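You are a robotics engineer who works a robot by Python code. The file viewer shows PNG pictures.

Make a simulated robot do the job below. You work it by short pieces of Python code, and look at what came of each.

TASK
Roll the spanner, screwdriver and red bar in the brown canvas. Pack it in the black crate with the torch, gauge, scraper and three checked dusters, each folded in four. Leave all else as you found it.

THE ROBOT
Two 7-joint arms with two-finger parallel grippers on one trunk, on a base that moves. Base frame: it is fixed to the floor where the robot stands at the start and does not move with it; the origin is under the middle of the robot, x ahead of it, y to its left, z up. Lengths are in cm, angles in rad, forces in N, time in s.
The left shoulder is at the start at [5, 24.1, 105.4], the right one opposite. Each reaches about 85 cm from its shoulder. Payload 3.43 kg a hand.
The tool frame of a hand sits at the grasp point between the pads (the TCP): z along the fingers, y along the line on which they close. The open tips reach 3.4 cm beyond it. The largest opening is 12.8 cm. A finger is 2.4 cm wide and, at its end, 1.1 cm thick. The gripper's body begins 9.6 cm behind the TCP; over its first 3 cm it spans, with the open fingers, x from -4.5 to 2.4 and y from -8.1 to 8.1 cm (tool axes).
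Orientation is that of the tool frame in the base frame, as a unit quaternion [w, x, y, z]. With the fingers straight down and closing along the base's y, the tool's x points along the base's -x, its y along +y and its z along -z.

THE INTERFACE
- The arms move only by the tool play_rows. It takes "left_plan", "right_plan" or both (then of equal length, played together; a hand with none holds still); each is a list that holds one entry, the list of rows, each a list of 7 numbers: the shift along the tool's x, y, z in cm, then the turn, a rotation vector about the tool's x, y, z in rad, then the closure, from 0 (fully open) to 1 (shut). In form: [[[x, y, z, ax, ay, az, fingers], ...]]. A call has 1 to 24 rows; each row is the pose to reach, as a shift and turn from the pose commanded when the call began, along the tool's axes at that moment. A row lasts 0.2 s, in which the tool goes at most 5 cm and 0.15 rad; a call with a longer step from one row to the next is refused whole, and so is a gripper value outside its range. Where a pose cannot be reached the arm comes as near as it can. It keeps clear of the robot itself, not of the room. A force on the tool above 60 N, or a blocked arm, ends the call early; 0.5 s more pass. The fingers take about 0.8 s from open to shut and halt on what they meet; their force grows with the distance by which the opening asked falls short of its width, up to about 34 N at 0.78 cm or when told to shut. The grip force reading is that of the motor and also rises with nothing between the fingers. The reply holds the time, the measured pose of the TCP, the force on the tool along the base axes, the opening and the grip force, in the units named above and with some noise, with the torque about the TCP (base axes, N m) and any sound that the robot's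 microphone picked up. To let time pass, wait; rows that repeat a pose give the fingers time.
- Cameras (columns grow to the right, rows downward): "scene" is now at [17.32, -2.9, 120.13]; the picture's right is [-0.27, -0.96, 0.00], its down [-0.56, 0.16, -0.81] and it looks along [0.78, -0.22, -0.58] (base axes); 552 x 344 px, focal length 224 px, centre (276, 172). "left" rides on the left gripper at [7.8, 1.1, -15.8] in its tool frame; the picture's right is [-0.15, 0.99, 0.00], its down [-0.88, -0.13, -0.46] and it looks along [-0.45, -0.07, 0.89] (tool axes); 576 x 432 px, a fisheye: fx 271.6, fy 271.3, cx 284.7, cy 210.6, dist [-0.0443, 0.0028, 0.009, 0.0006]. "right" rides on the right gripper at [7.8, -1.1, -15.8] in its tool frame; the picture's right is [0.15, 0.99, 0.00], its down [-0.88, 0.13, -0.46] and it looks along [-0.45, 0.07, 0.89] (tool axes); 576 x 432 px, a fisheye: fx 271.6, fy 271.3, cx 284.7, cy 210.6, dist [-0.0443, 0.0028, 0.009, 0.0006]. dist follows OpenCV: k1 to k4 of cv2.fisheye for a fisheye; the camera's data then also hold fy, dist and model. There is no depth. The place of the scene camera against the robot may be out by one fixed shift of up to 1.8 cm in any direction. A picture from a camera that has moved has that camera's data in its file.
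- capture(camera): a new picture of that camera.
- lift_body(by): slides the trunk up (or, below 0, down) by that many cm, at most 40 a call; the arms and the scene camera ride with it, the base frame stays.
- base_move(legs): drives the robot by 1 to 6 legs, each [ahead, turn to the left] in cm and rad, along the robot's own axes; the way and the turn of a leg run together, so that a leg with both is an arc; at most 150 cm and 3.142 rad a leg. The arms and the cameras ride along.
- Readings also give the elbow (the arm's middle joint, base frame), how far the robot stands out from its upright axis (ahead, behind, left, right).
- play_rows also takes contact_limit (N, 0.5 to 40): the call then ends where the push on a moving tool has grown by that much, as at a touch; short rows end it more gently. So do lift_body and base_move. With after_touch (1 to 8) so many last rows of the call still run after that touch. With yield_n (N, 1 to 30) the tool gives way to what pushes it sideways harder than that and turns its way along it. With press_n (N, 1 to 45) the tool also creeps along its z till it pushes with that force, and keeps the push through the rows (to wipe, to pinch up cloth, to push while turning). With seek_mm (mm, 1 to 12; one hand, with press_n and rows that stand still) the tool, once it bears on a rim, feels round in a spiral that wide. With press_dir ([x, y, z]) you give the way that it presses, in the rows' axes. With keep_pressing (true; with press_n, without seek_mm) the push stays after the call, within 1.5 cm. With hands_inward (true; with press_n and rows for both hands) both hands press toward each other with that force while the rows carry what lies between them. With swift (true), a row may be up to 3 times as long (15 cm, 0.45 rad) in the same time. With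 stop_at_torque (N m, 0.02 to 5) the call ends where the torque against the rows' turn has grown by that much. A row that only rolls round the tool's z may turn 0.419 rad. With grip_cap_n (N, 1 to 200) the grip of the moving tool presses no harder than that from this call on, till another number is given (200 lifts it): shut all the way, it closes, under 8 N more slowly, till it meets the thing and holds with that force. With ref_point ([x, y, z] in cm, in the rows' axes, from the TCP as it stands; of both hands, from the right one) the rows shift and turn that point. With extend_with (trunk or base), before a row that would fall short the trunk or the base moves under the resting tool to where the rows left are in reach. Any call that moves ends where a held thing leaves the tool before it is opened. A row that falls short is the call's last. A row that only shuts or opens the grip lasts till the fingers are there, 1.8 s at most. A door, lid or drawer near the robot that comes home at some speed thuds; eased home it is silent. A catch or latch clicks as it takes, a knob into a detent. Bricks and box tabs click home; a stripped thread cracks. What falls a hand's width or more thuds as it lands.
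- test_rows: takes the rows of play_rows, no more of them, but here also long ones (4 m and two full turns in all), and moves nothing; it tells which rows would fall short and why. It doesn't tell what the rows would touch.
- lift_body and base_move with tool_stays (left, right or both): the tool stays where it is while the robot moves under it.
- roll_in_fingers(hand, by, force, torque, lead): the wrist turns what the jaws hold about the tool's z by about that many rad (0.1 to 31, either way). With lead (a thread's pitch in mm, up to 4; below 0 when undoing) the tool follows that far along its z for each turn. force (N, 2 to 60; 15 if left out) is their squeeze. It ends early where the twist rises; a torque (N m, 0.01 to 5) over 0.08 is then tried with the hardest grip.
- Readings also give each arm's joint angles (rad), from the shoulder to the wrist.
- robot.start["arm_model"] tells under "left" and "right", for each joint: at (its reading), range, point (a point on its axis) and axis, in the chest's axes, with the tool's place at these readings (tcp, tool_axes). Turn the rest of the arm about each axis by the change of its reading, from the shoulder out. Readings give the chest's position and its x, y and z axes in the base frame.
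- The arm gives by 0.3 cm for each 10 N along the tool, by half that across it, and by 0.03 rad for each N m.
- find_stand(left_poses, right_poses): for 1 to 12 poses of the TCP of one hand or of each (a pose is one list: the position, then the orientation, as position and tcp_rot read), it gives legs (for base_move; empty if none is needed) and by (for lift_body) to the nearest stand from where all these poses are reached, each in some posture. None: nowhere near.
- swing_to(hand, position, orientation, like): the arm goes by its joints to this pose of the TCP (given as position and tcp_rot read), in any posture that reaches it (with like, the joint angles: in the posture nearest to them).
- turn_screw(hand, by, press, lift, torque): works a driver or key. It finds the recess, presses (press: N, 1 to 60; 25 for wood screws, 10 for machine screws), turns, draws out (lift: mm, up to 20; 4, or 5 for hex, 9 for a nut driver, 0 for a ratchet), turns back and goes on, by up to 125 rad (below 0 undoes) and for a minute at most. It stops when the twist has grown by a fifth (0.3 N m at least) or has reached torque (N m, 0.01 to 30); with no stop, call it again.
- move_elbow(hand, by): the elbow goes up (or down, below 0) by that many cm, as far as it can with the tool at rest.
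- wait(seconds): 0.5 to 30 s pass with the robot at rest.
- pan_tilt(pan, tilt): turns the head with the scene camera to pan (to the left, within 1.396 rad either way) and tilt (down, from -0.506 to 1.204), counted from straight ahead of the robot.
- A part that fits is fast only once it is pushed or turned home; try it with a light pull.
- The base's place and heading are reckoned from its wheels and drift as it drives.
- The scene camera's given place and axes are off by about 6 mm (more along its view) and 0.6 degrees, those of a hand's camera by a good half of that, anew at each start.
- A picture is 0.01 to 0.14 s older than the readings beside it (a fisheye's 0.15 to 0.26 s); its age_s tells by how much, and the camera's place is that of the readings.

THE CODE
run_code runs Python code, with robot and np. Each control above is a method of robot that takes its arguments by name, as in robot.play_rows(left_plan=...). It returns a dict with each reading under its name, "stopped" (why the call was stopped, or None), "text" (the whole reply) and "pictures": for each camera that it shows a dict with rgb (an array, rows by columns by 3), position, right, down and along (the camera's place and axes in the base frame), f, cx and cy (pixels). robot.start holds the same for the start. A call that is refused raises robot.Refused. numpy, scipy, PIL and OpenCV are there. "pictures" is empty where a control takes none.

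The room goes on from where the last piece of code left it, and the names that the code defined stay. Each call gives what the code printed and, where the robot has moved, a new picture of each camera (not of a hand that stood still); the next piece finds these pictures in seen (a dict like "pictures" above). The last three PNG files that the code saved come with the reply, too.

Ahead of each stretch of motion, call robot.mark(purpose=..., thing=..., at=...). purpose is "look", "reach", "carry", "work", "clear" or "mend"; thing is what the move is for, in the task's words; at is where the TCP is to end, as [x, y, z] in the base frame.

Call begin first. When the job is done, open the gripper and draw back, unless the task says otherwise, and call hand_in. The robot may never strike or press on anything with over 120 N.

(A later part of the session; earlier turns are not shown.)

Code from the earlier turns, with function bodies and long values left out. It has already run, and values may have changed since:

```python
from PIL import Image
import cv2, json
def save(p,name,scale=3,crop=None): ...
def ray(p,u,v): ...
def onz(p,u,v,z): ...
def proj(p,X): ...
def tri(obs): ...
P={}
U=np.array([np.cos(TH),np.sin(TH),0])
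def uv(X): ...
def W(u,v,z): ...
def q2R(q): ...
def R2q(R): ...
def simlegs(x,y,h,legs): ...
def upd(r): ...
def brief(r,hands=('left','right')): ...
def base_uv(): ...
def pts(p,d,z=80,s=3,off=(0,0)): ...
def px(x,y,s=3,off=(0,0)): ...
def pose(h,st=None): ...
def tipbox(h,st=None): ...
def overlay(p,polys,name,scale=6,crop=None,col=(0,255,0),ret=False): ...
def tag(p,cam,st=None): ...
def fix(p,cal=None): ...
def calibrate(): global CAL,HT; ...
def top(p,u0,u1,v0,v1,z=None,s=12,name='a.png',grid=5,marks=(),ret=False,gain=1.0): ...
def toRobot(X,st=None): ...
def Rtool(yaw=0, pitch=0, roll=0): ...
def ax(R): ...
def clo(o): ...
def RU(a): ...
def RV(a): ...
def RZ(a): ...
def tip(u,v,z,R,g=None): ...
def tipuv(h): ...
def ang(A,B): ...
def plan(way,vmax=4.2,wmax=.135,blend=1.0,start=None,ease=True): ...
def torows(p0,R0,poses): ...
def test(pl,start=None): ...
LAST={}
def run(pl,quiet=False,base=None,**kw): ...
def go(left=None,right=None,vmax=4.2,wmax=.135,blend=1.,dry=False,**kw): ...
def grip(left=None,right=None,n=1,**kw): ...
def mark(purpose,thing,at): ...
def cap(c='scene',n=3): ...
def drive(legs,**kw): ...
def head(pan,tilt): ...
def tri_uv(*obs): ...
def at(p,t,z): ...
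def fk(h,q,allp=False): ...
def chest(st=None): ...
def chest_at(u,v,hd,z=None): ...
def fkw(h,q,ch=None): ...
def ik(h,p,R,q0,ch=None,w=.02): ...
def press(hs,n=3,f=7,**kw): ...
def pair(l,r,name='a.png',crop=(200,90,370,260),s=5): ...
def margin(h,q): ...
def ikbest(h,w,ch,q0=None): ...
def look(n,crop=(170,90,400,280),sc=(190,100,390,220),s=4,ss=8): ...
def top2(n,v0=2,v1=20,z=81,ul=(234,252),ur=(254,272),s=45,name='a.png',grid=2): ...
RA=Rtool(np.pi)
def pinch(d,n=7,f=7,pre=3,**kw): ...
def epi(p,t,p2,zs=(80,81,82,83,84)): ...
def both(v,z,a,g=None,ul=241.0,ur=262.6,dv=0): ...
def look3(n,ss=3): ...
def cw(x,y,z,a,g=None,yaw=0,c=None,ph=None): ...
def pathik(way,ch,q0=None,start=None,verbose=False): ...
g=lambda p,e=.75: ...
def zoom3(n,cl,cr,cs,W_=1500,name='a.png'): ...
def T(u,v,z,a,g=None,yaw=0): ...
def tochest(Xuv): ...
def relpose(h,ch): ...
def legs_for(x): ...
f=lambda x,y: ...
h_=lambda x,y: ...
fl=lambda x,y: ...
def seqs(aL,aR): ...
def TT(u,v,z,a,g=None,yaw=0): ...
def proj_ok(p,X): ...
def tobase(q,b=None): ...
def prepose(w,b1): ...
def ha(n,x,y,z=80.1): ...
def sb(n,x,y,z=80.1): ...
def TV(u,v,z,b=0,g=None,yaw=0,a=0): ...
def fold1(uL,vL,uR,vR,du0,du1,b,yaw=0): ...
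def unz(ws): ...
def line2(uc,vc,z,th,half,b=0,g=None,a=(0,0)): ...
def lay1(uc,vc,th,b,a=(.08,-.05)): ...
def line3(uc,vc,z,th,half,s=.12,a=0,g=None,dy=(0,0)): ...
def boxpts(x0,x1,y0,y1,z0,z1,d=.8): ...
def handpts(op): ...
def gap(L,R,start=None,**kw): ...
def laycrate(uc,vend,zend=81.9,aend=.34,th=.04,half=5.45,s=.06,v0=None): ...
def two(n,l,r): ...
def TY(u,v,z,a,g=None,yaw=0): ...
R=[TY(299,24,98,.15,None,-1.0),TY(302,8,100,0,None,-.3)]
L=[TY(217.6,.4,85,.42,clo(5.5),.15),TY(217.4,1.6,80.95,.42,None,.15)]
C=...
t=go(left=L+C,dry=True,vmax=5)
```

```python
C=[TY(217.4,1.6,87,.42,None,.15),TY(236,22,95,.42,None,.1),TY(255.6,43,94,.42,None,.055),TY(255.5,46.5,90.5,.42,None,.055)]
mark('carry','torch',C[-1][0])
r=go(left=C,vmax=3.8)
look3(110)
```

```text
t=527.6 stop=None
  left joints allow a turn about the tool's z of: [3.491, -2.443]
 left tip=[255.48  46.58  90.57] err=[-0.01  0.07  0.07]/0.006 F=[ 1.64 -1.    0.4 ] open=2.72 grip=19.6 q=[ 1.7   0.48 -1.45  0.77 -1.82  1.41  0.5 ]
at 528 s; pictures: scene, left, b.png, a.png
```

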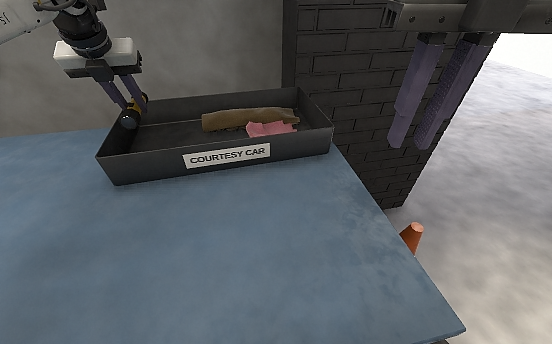

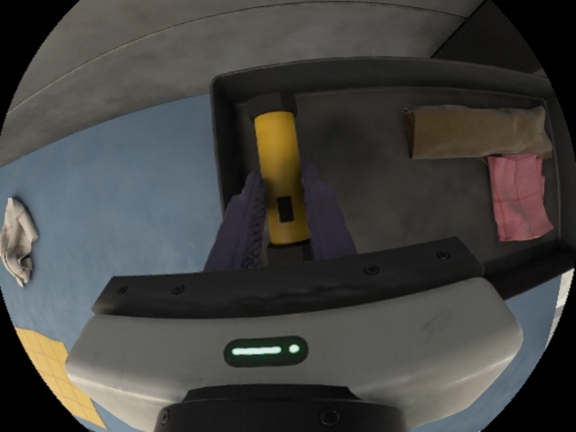

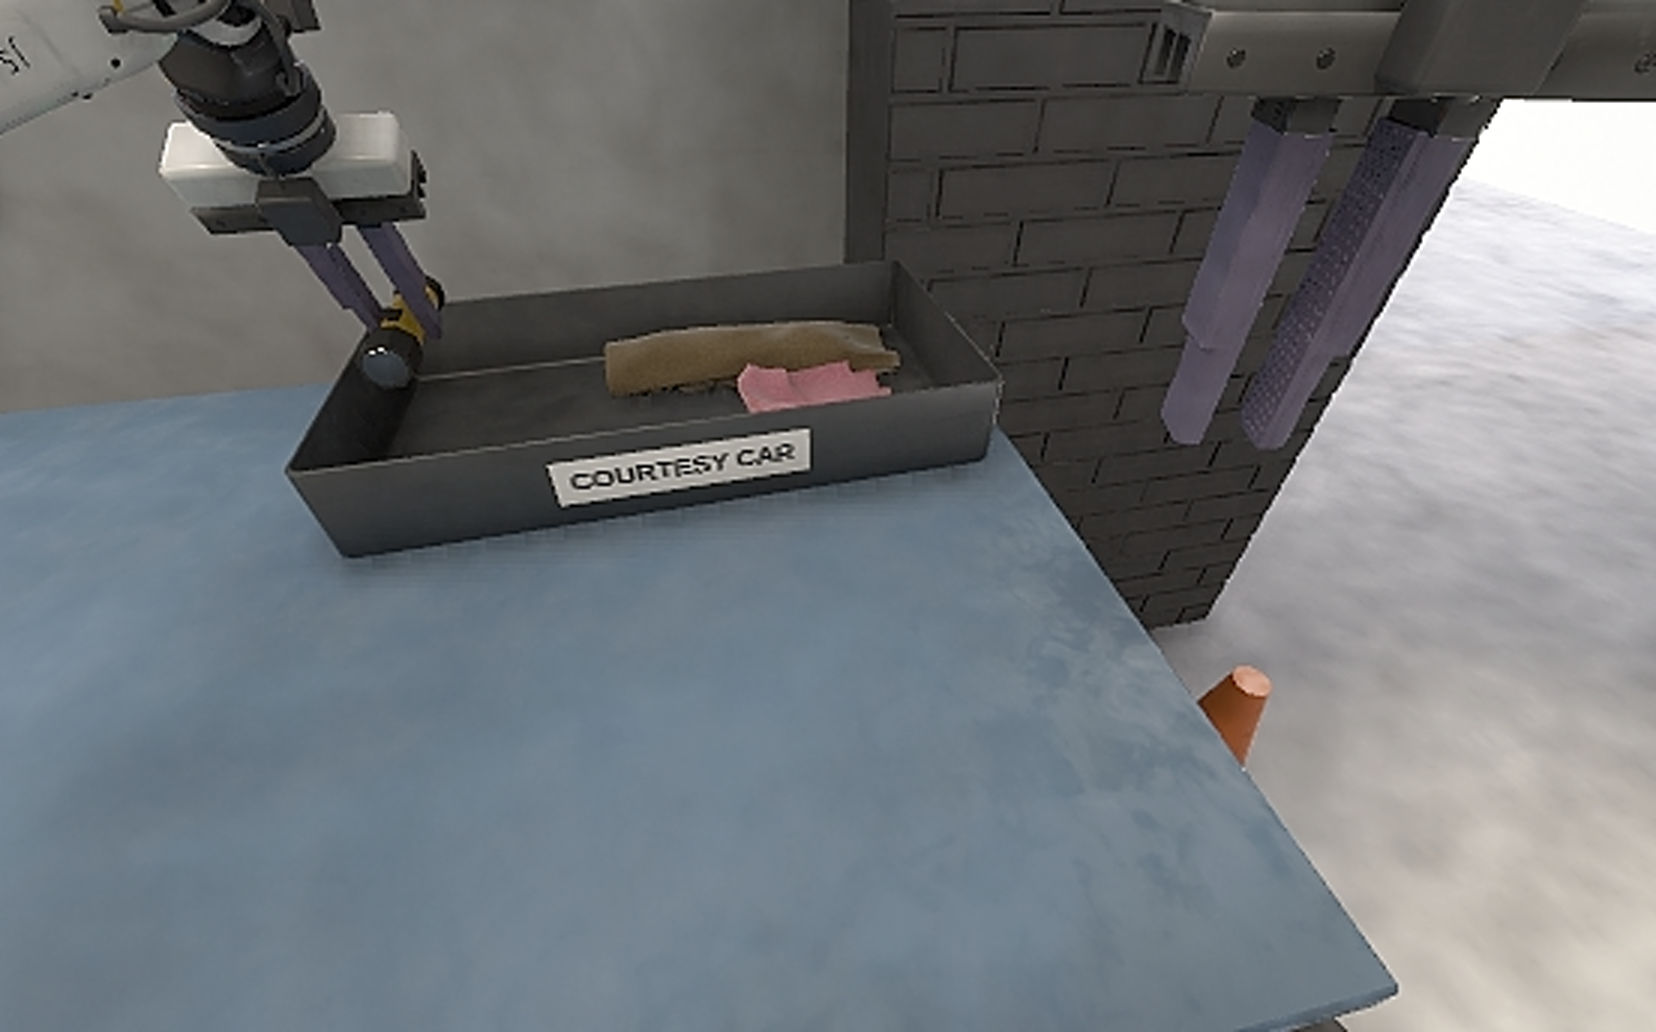

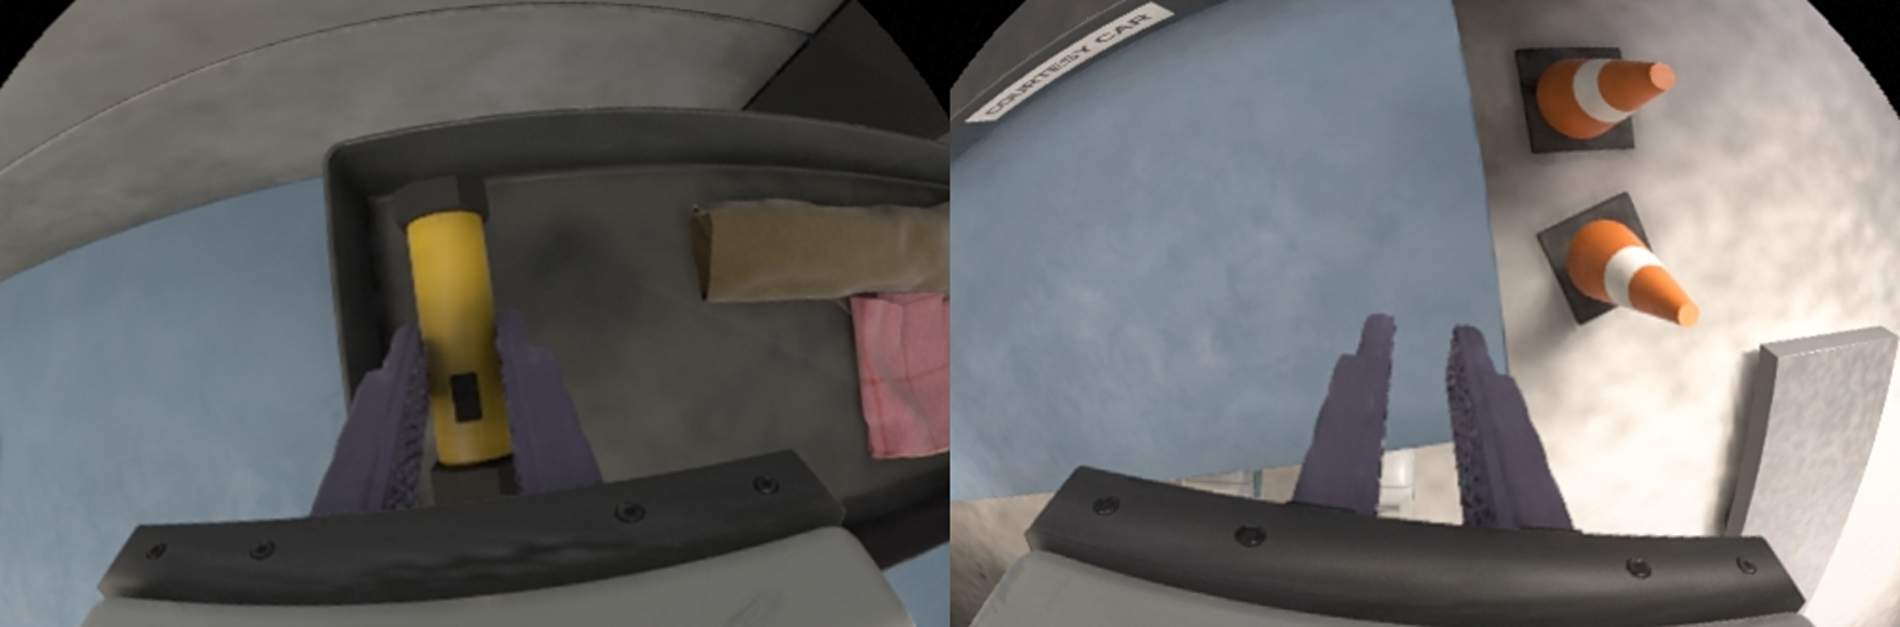

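```python
w1=ha(110,328,160,88.2);w2=ha(110,345,400,88.2);fb=ha(110,500,178,80.4);print(w1,w2,fb)
ut=max(w1[0],w2[0])+.4+4.3
vt=min(48.3,fb[1]-8.2)
print(ut,vt)
C=[TY(ut,vt,86,.42,None,.055),TY(ut,vt,81.9,.42,None,.055)]
t=go(left=C+[TY(ut,vt,81.0,.42,None,.055)],dry=True)
if 'short' not in t['text'] and 254<ut<257:
    mark('carry','torch',C[-1][0])
    r=go(left=C,vmax=2.6)
    r=go(left=[TY(ut,vt,81.0,.42,None,.055)],vmax=.4,contact_limit=6)
```

```text
[249.53  56.77  88.2 ] [249.82  44.69  88.2 ] [258.22  57.6   80.4 ]
254.51881683641275 48.3
4 rows; every row is in reach
t=529.1 stop=None
  left joints allow a turn about the tool's z of: [3.316, -2.618]
 left tip=[254.56  48.29  81.93] err=[ 0.03 -0.01  0.03]/0.004 F=[-1.01 -0.15 -1.6 ] open=2.72 grip=19.8 q=[ 1.56  0.46 -1.46  0.68 -1.84  1.25  0.45]
t=530.5 stop=stopped in row 4 (left hand): the force on the tool changed by as much as was asked; the commanded pose now lies on the row's line, as far along as the tool got
  left joints allow a turn about the tool's z of: [3.491, -2.618]
  stopped in row 4 (left hand): the force on the tool changed by as much as was asked; the commanded pose now lies on the row's line, as far along as the tool got
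 left tip=[254.55  48.31  81.49] err=[ 0.02 -0.    0.49]/0.005 F=[ 0.04 -0.41  1.3 ] open=2.72 grip=19.2 q=[ 1.55  0.46 -1.46  0.68 -1.84  1.24  0.45]
at 531 s; pictures: scene, left
```

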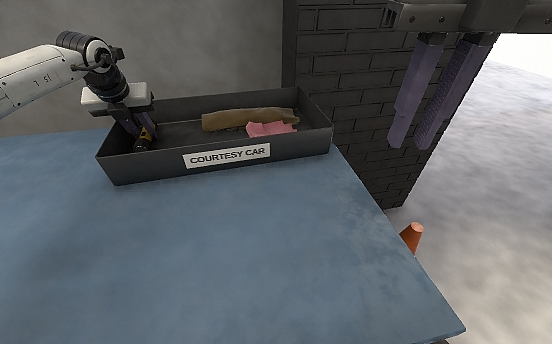

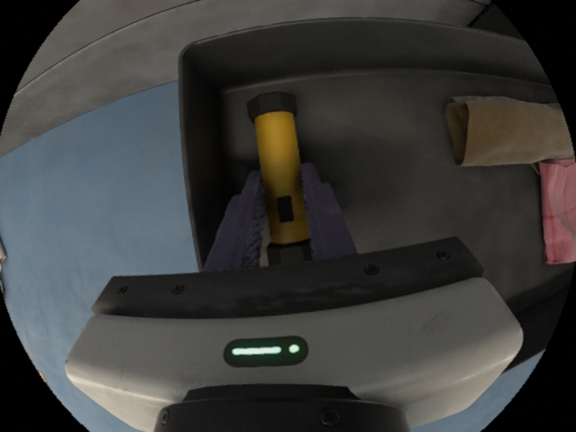

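```python
from scipy.optimize import fsolve
def simf(x,y,h,legs,n=1):
    out=[]
    for a,t in legs:
        for i in range(n):
            aa,tt=a/n,t/n
            if abs(tt)<1e-6: x+=aa*np.cos(h);y+=aa*np.sin(h)
            else: Rr=aa/tt;x+=Rr*(np.sin(h+tt)-np.sin(h));y+=-Rr*(np.cos(h+tt)-np.cos(h));h+=tt
            out.append((x,y,h))
    return np.array(out)
def route(goal,a1,a3,t0,d0,b=None):
    b=base_uv() if b is None else b
    f=lambda z:simf(*b,[[a1,z[0]],[z[1],0],[a3,goal[2]-b[2]-z[0]]])[-1,:2]-goal[:2]
    z=fsolve(f,[t0,d0]);legs=[[a1,z[0]],[z[1],0],[a3,goal[2]-b[2]-z[0]]]
    S=simf(*b,legs,12);cv=np.max([S[:,1]+x*np.sin(S[:,2])+y*np.cos(S[:,2]) for x,y in((17,13),(17,-13),(-15,13),(-15,-13))],0)
    print(np.round(legs,2).tolist(),'chest corner v max',cv[2:].max().round(1),'u range',S[:,0].min().round(),S[:,0].max().round());return legs
def body(x,y,z,yaw=0,g=None,a=0,b=None):
    "waypoint given in the base's own axes"
    b=base_uv() if b is None else b;c,s=np.cos(b[2]),np.sin(b[2])
    return TY(b[0]+c*x-s*y,b[1]+s*x+c*y,z,a,g,b[2]-np.pi/2+yaw)
mark('clear','torch',body(40,14,97)[0])
r=grip(left=clo(4.1))
L=[TY(ut,vt-1,85,.42,None,.055),TY(ut+1,vt-5,93,.36,None,.03),body(40,14,97,-.2,clo(2.8))];R=[None,None,body(42,-14,97,-.3,clo(2.8))]
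r=go(left=L,right=R)
look3(111)
legs=route(np.array([211,-38.5,2.0]),-18,8,1.75,65)
```

```text
t=531.4 stop=None
  left_mean force: [-0.39, -0.44, 0.91]
  right_mean force: [-1.19, 0.33, 0.79]
  left joints allow a turn about the tool's z of: [3.491, -2.618]
 left tip=[254.54  48.3   81.49] err=[-0.01 -0.    0.  ]/0.000 F=[-0.24 -0.51  1.1 ] open=4.12 grip=0.0 q=[ 1.55  0.46 -1.46  0.68 -1.84  1.24  0.45]
t=534.3 stop=None
  left joints allow a turn about the tool's z of: [4.014, -2.094]
  right joints allow a turn about the tool's z of: [1.92, -4.538]
 left tip=[268.64  11.53  96.93] err=[ 0.13 -0.04 -0.07]/0.008 F=[ 0.   0.  -0.6] open=2.84 grip=0.1 q=[ 2.02  0.63 -1.51  1.8  -1.14  1.8   1.04]
 right tip=[296.49   9.33  97.05] err=[-0.01  0.    0.05]/0.005 F=[-0.52  0.56  0.3 ] open=2.80 grip=0.1 q=[ 2.19  0.58 -1.76  1.71 -1.04  1.66  1.4 ]
[[-18.0, 1.73], [69.35, 0.0], [8.0, -1.15]] chest corner v max -14.6 u range 211.0 287.0
at 534 s; pictures: scene, right, left, b.png, a.png
```

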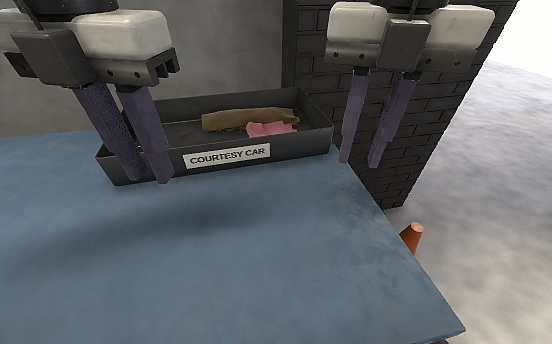

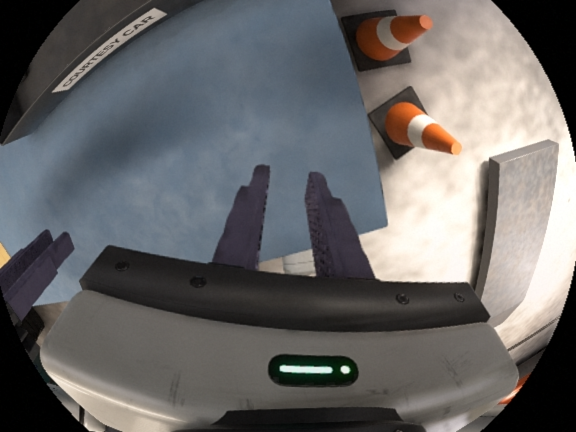

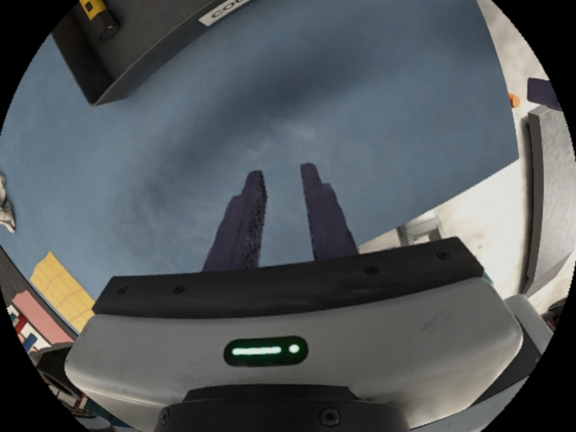

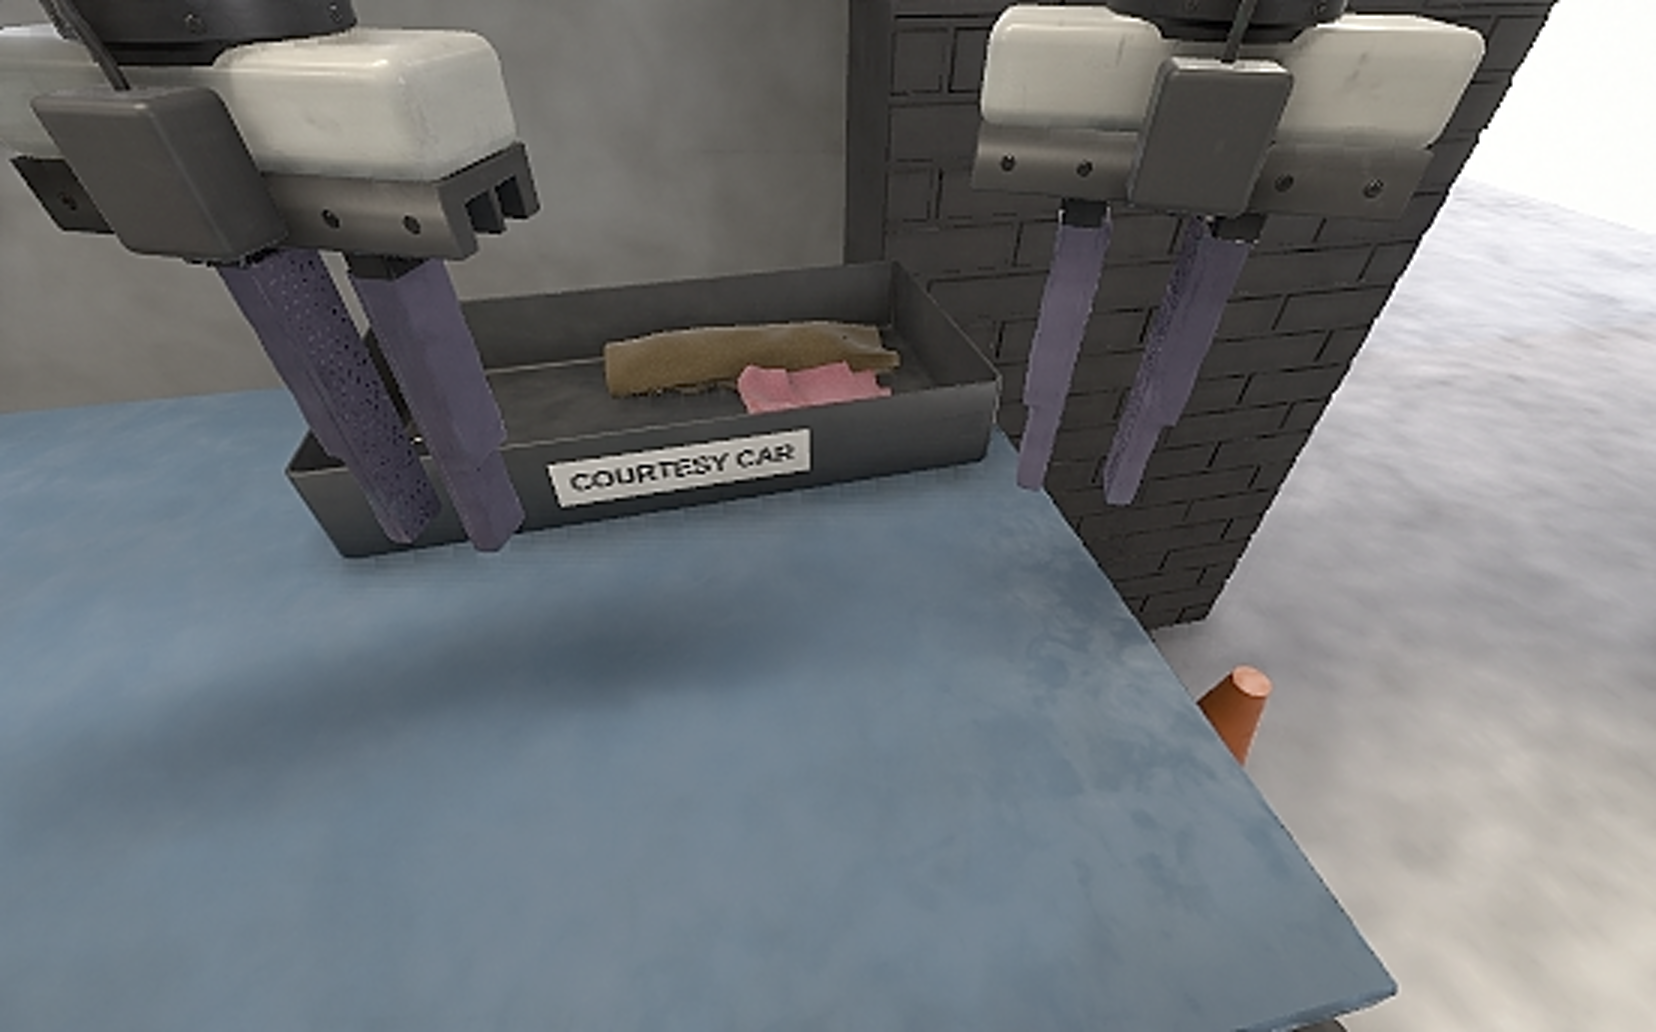

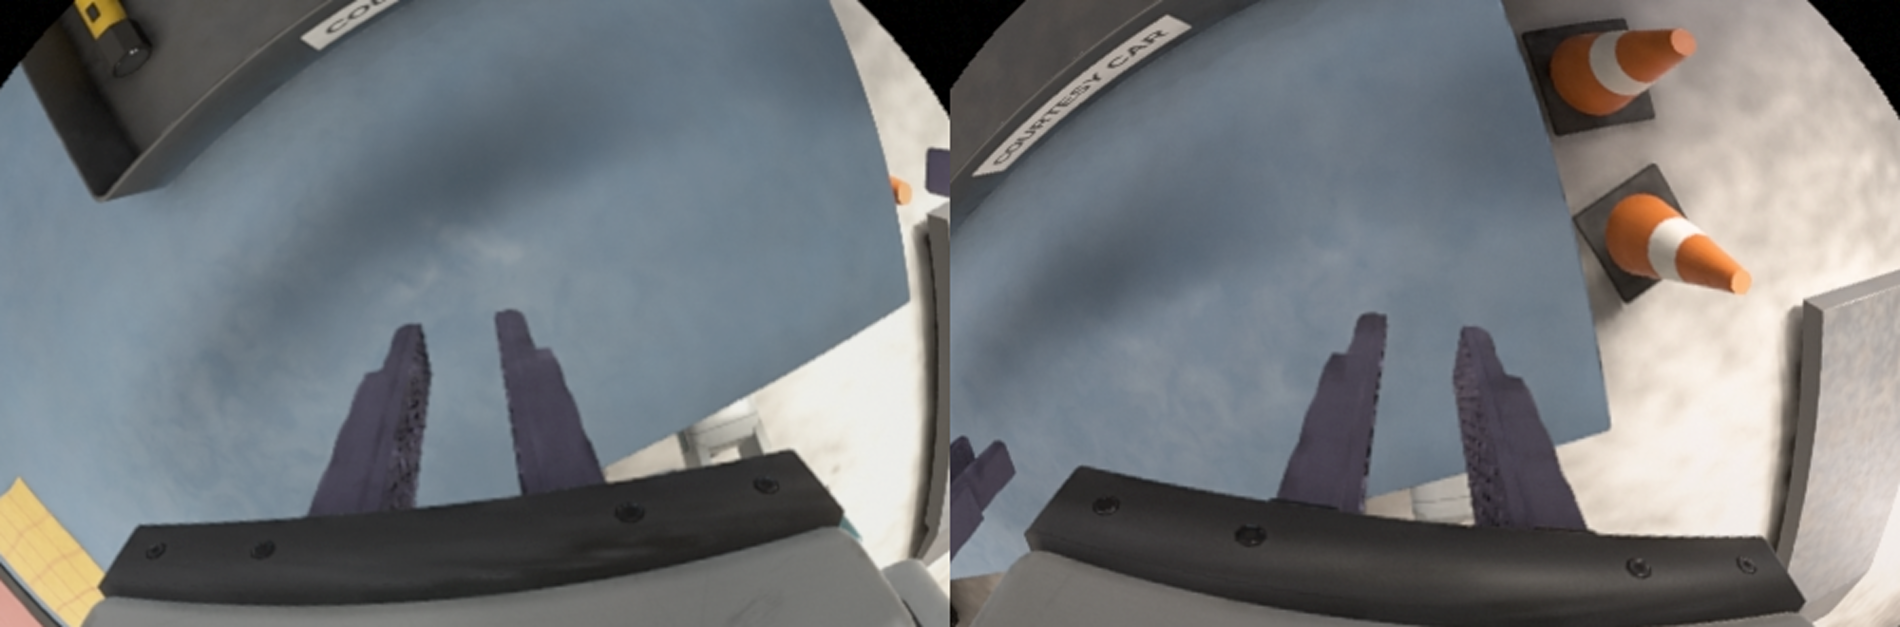

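```python
mark('reach','yellow checked duster',W(194,-5,94))
r=drive(legs)
head(0,.8)
print(tipuv('left'),tipuv('right'))
look3(112)
```

```text
t=545.1 stop=None
  cut short: leg 1
base [210.36 -35.74   1.99] [52.0, 28.0, 47.0, 46.0]
[181.21  -4.8   96.96] [205.84   8.5   97.  ]
at 546 s; pictures: scene, right, left, b.png, a.png
```

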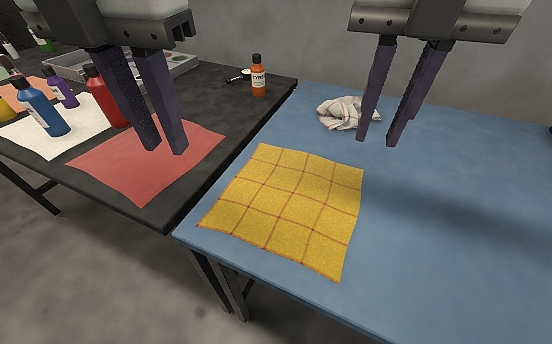

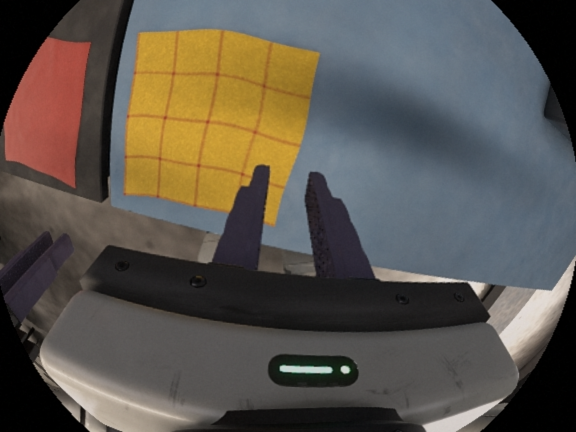

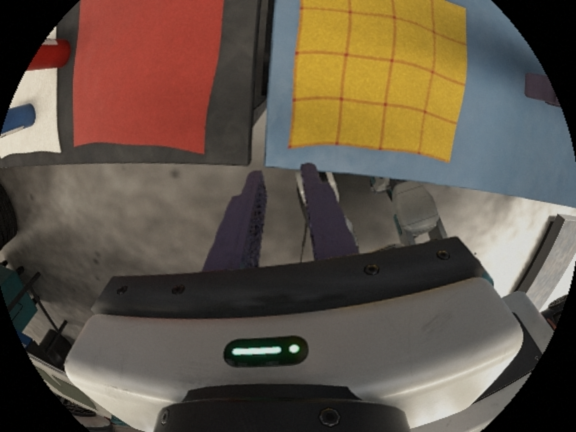

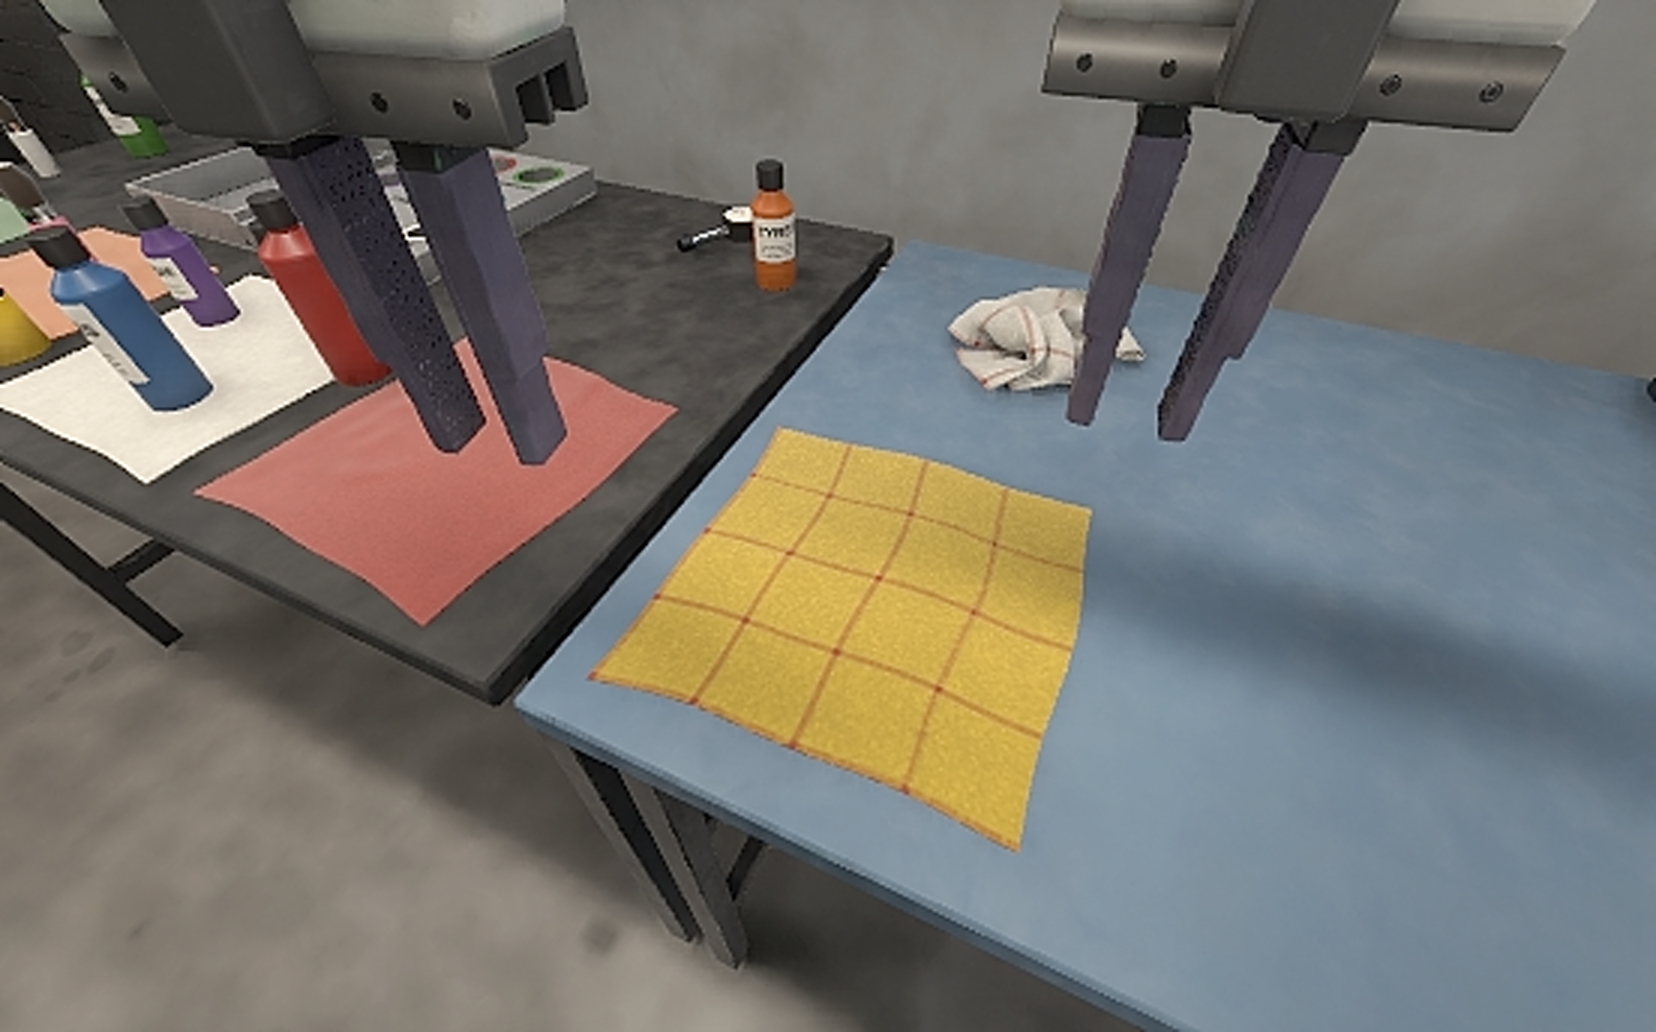

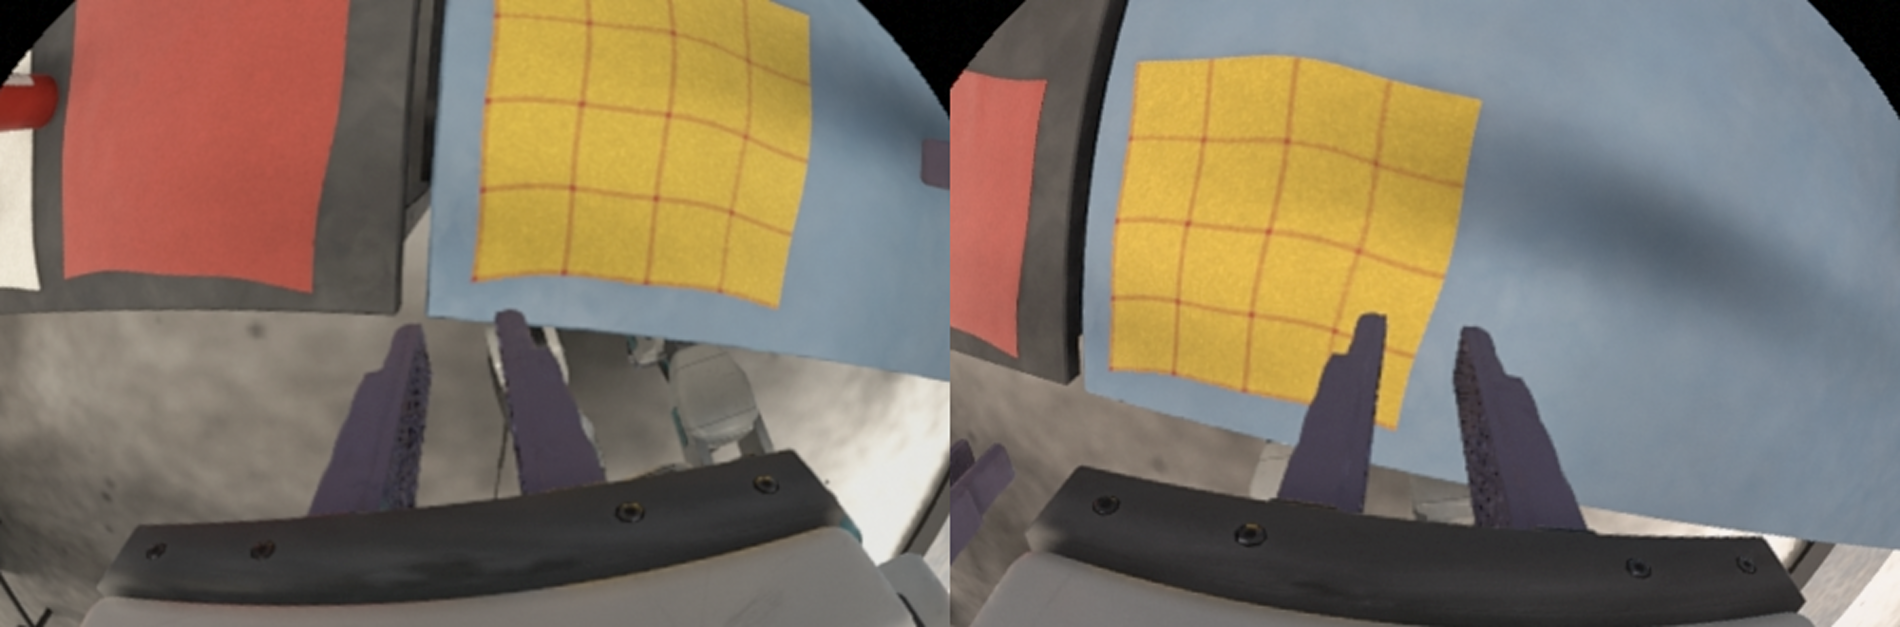

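```python
print([l for l in LAST['r']['text'].split('\n') if 'cut' in l or 'sound' in l or 'bump' in l])
print('near mid',ha(112,647,285),ha(112,1245,392),sb(112,792,746))
print('far mid',ha(112,1298,56),sb(112,926,459))
print('edge',sb(112,515,703,80),sb(112,1190,1030,80))
print('white A',sb(112,957,349,81),'gauge',sb(112,740,222,83),sb(112,684,245,81),'bottle',sb(112,776,288,80))
```

```text
['cut short: leg 1']
near mid [195.16  -5.15  80.1 ] [195.   -5.4  80.1] [195.16  -5.12  80.1 ]
far mid [193.91  20.92  80.1 ] [193.93  21.15  80.1 ]
edge [179.27  -9.54  80.  ] [216.3   -9.25  80.  ]
white A [191.61  36.6   81.  ] gauge [160.61  49.28  83.  ] [155.3   44.85  81.  ] bottle [169.26  41.75  80.  ]
at 546 s; pictures: none, as the robot has not moved
```

```python
def line2m(uc,vc,z,th,half,b=0,g=None,a=(0,0)):
    "as line2, but the right hand is the far one; returns left, right; a=(near,far)"
    d=np.array([np.cos(th),np.sin(th)]);R=[RZ(th-np.pi/2)@RV(b)@RU(x)@RA for x in a]
    return tip(uc-half*d[0],vc-half*d[1],z,R[0],g),tip(uc+half*d[0],vc+half*d[1],z,R[1],g)
th0=np.arctan2(26.2,-1.2);half=11.75
app=[line2m(194.5,7.9,88,th0,half,0,clo(2.8)),line2m(194.5,7.9,80.4,th0,half,0)]
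L,R=unz([(TY(190,-5,94,0,None,.1),TY(199,17,94,0,None,.1))]+app)
print(gap(L,R));t=go(left=L,right=R,dry=True)
th=1.36;aa=(-.03,.12)
lift=[line2m(194.5,7.9,87,th0,half),line2m(192.5,11,93.4,1.45,half,.08,a=aa)]
def laym(du=0,dv=0):
    return [line2m(192+du,12.5+dv,93.3,th,half,.1,a=aa),line2m(193.8+du,12.2+dv,91.2,th,half,.12,a=aa),line2m(198.6+du,11.7+dv,86.3,th,half,.2,a=aa),line2m(204+du,11.2+dv,82.3,th,half,.27,a=(-.03,.08)),line2m(205.2+du,11+dv,81.3,th,half,.28,a=(-.03,.08))],line2m(206.8+du,10.7+dv,82.2,th,half,.25,clo(2.8),a=(-.03,.08))
for du,dv in ((0,0),(-2,1)):
    ws,we=laym(du,dv);L2,R2=unz(lift+ws+[we])
    t=go(left=L+L2,right=R+R2,dry=True,vmax=4.8)
```

```text
[12.4  9.3  7.4  6.6  7.4  7.8  7.8  7.8]
8 rows; every row is in reach
16 rows; every row is in reach
16 rows; every row is in reach
at 546 s; pictures: scene
```

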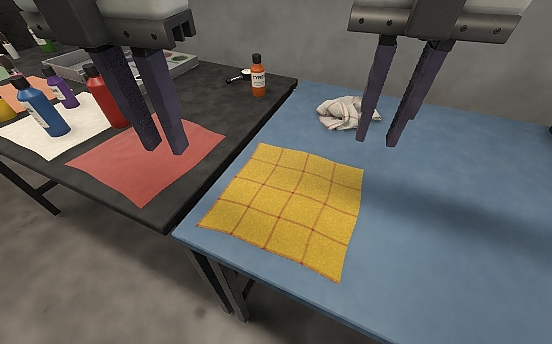

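```python
mark('reach','yellow checked duster',L[-1][0])
r=go(left=L,right=R,vmax=[3.6,3.2,2.4])
mark('work','yellow checked duster',L[-1][0])
r=pinch({'left':U*0,'right':U*0},f=8,grip_cap_n=30)
look3(113)
```

```text
t=548.7 stop=None
  left joints allow a turn about the tool's z of: [4.189, -1.745]
  right joints allow a turn about the tool's z of: [1.92, -4.189]
 left tip=[194.99  -3.88  80.31] err=[-0.04 -0.05 -0.09]/0.004 F=[-0.97  0.92  0.3 ] open=2.84 grip=0.1 q=[ 1.78  0.29 -1.7   1.93 -1.41  1.44  1.24]
 right tip=[193.9   19.63  80.4 ] err=[-0.07 -0.02 -0.  ]/0.005 F=[-2.51 -2.18  2.8 ] open=2.80 grip=0.0 q=[ 1.77  0.18 -1.89  1.04 -1.26  1.44  1.19]
t=553.3 stop=None
  left_mean force: [-0.43, 0.82, 7.65]
  right_mean force: [-2.84, -1.53, 7.25]
  left joints allow a turn about the tool's z of: [4.189, -1.745]
  right joints allow a turn about the tool's z of: [1.92, -4.189]
 left tip=[195.01  -3.83  80.18] err=[ 0.    0.05 -0.13]/0.008 F=[0.15 0.16 7.3 ] open=0.00 grip=21.4 q=[ 1.77  0.29 -1.7   1.93 -1.42  1.44  1.23]
 right tip=[193.89  19.58  80.18] err=[ 0.01 -0.05 -0.22]/0.006 F=[-2.27 -2.84  7.6 ] open=0.24 grip=34.3 q=[ 1.77  0.18 -1.88  1.05 -1.26  1.43  1.2 ]
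at 553 s; pictures: scene, right, left, b.png, a.png
```

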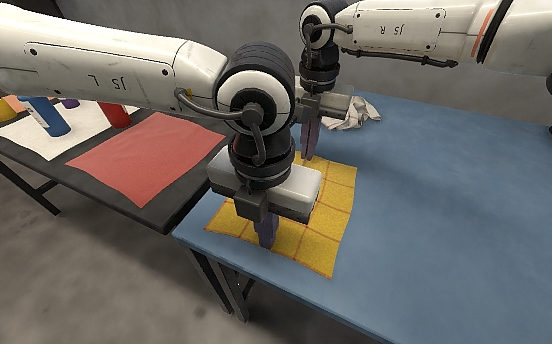

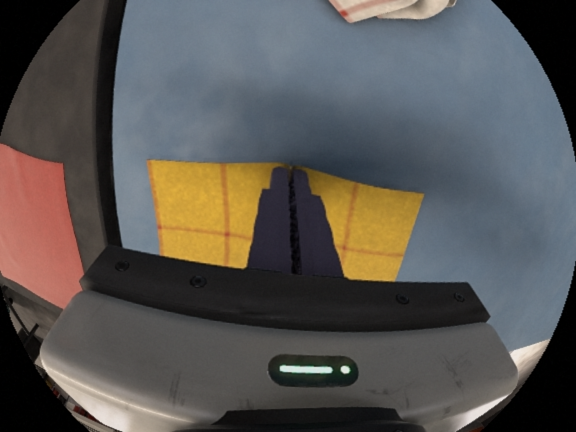

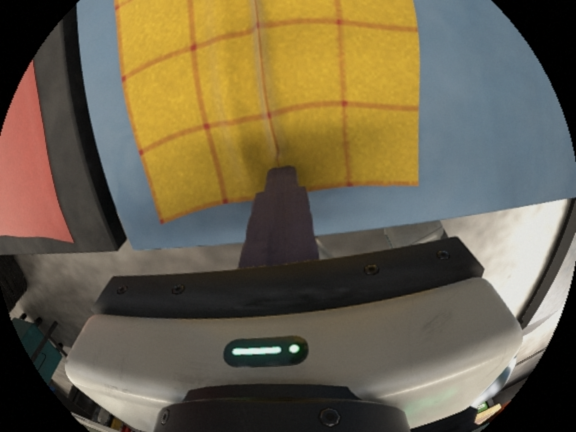

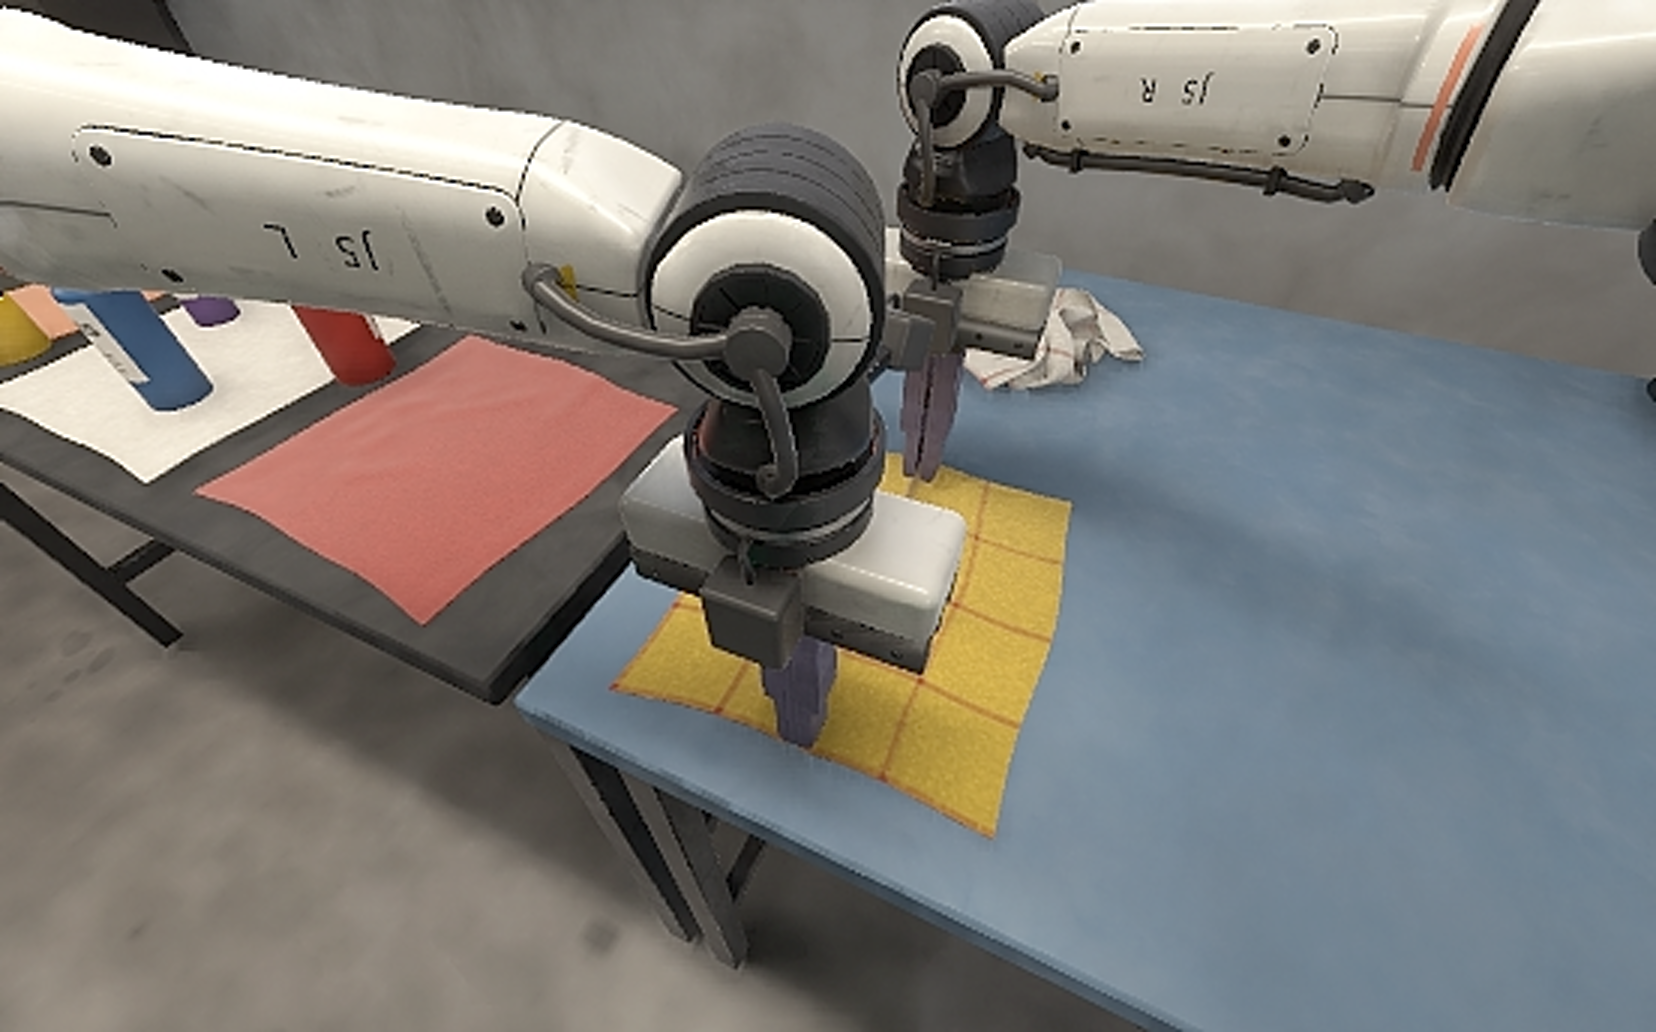

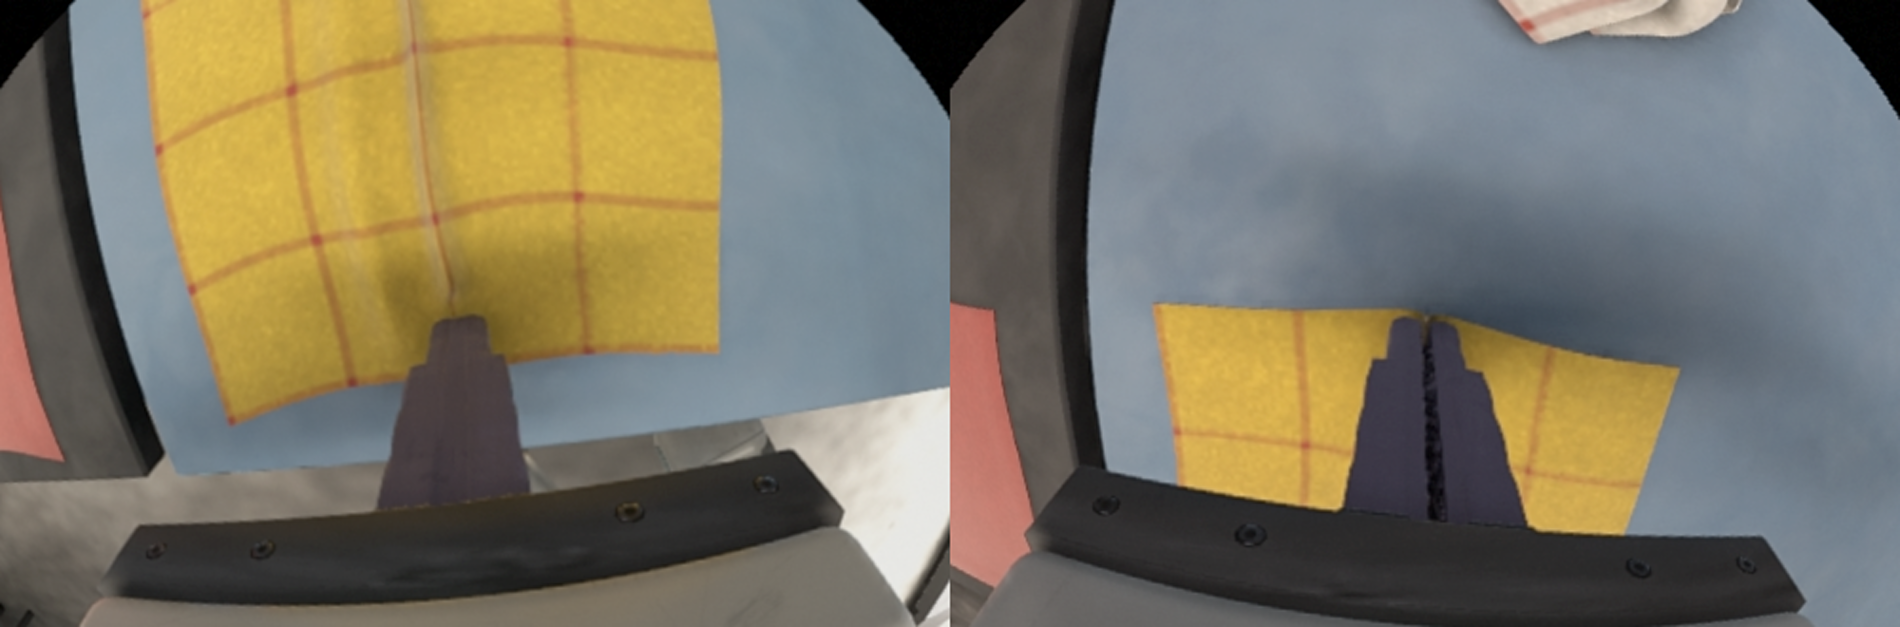

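```python
mark('mend','yellow checked duster',W(195,-3.85,85.6))
p,R_=pose('left')
r=go(left=[(p+np.array([0,0,2.3]),R_,None)],vmax=1.2)
look3(114)
a=cv2.resize(g(P['l114'],.9)[60:260,180:400],None,fx=5,fy=5,interpolation=cv2.INTER_CUBIC)
b=cv2.resize(g(P['s114'],.9)[180:305,200:338],None,fx=8,fy=8,interpolation=cv2.INTER_CUBIC)
Image.fromarray(np.hstack([a,b])).save('a.png')
```

```text
t=554.5 stop=None
  left joints allow a turn about the tool's z of: [4.189, -2.618]
 left tip=[195.03  -3.92  82.26] err=[ 0.03 -0.08 -0.22]/0.005 F=[0.82 1.25 1.8 ] open=0.00 grip=21.5 q=[ 1.8   0.29 -1.67  1.92 -1.37  1.47  1.23]
at 555 s; pictures: scene, left, b.png
```

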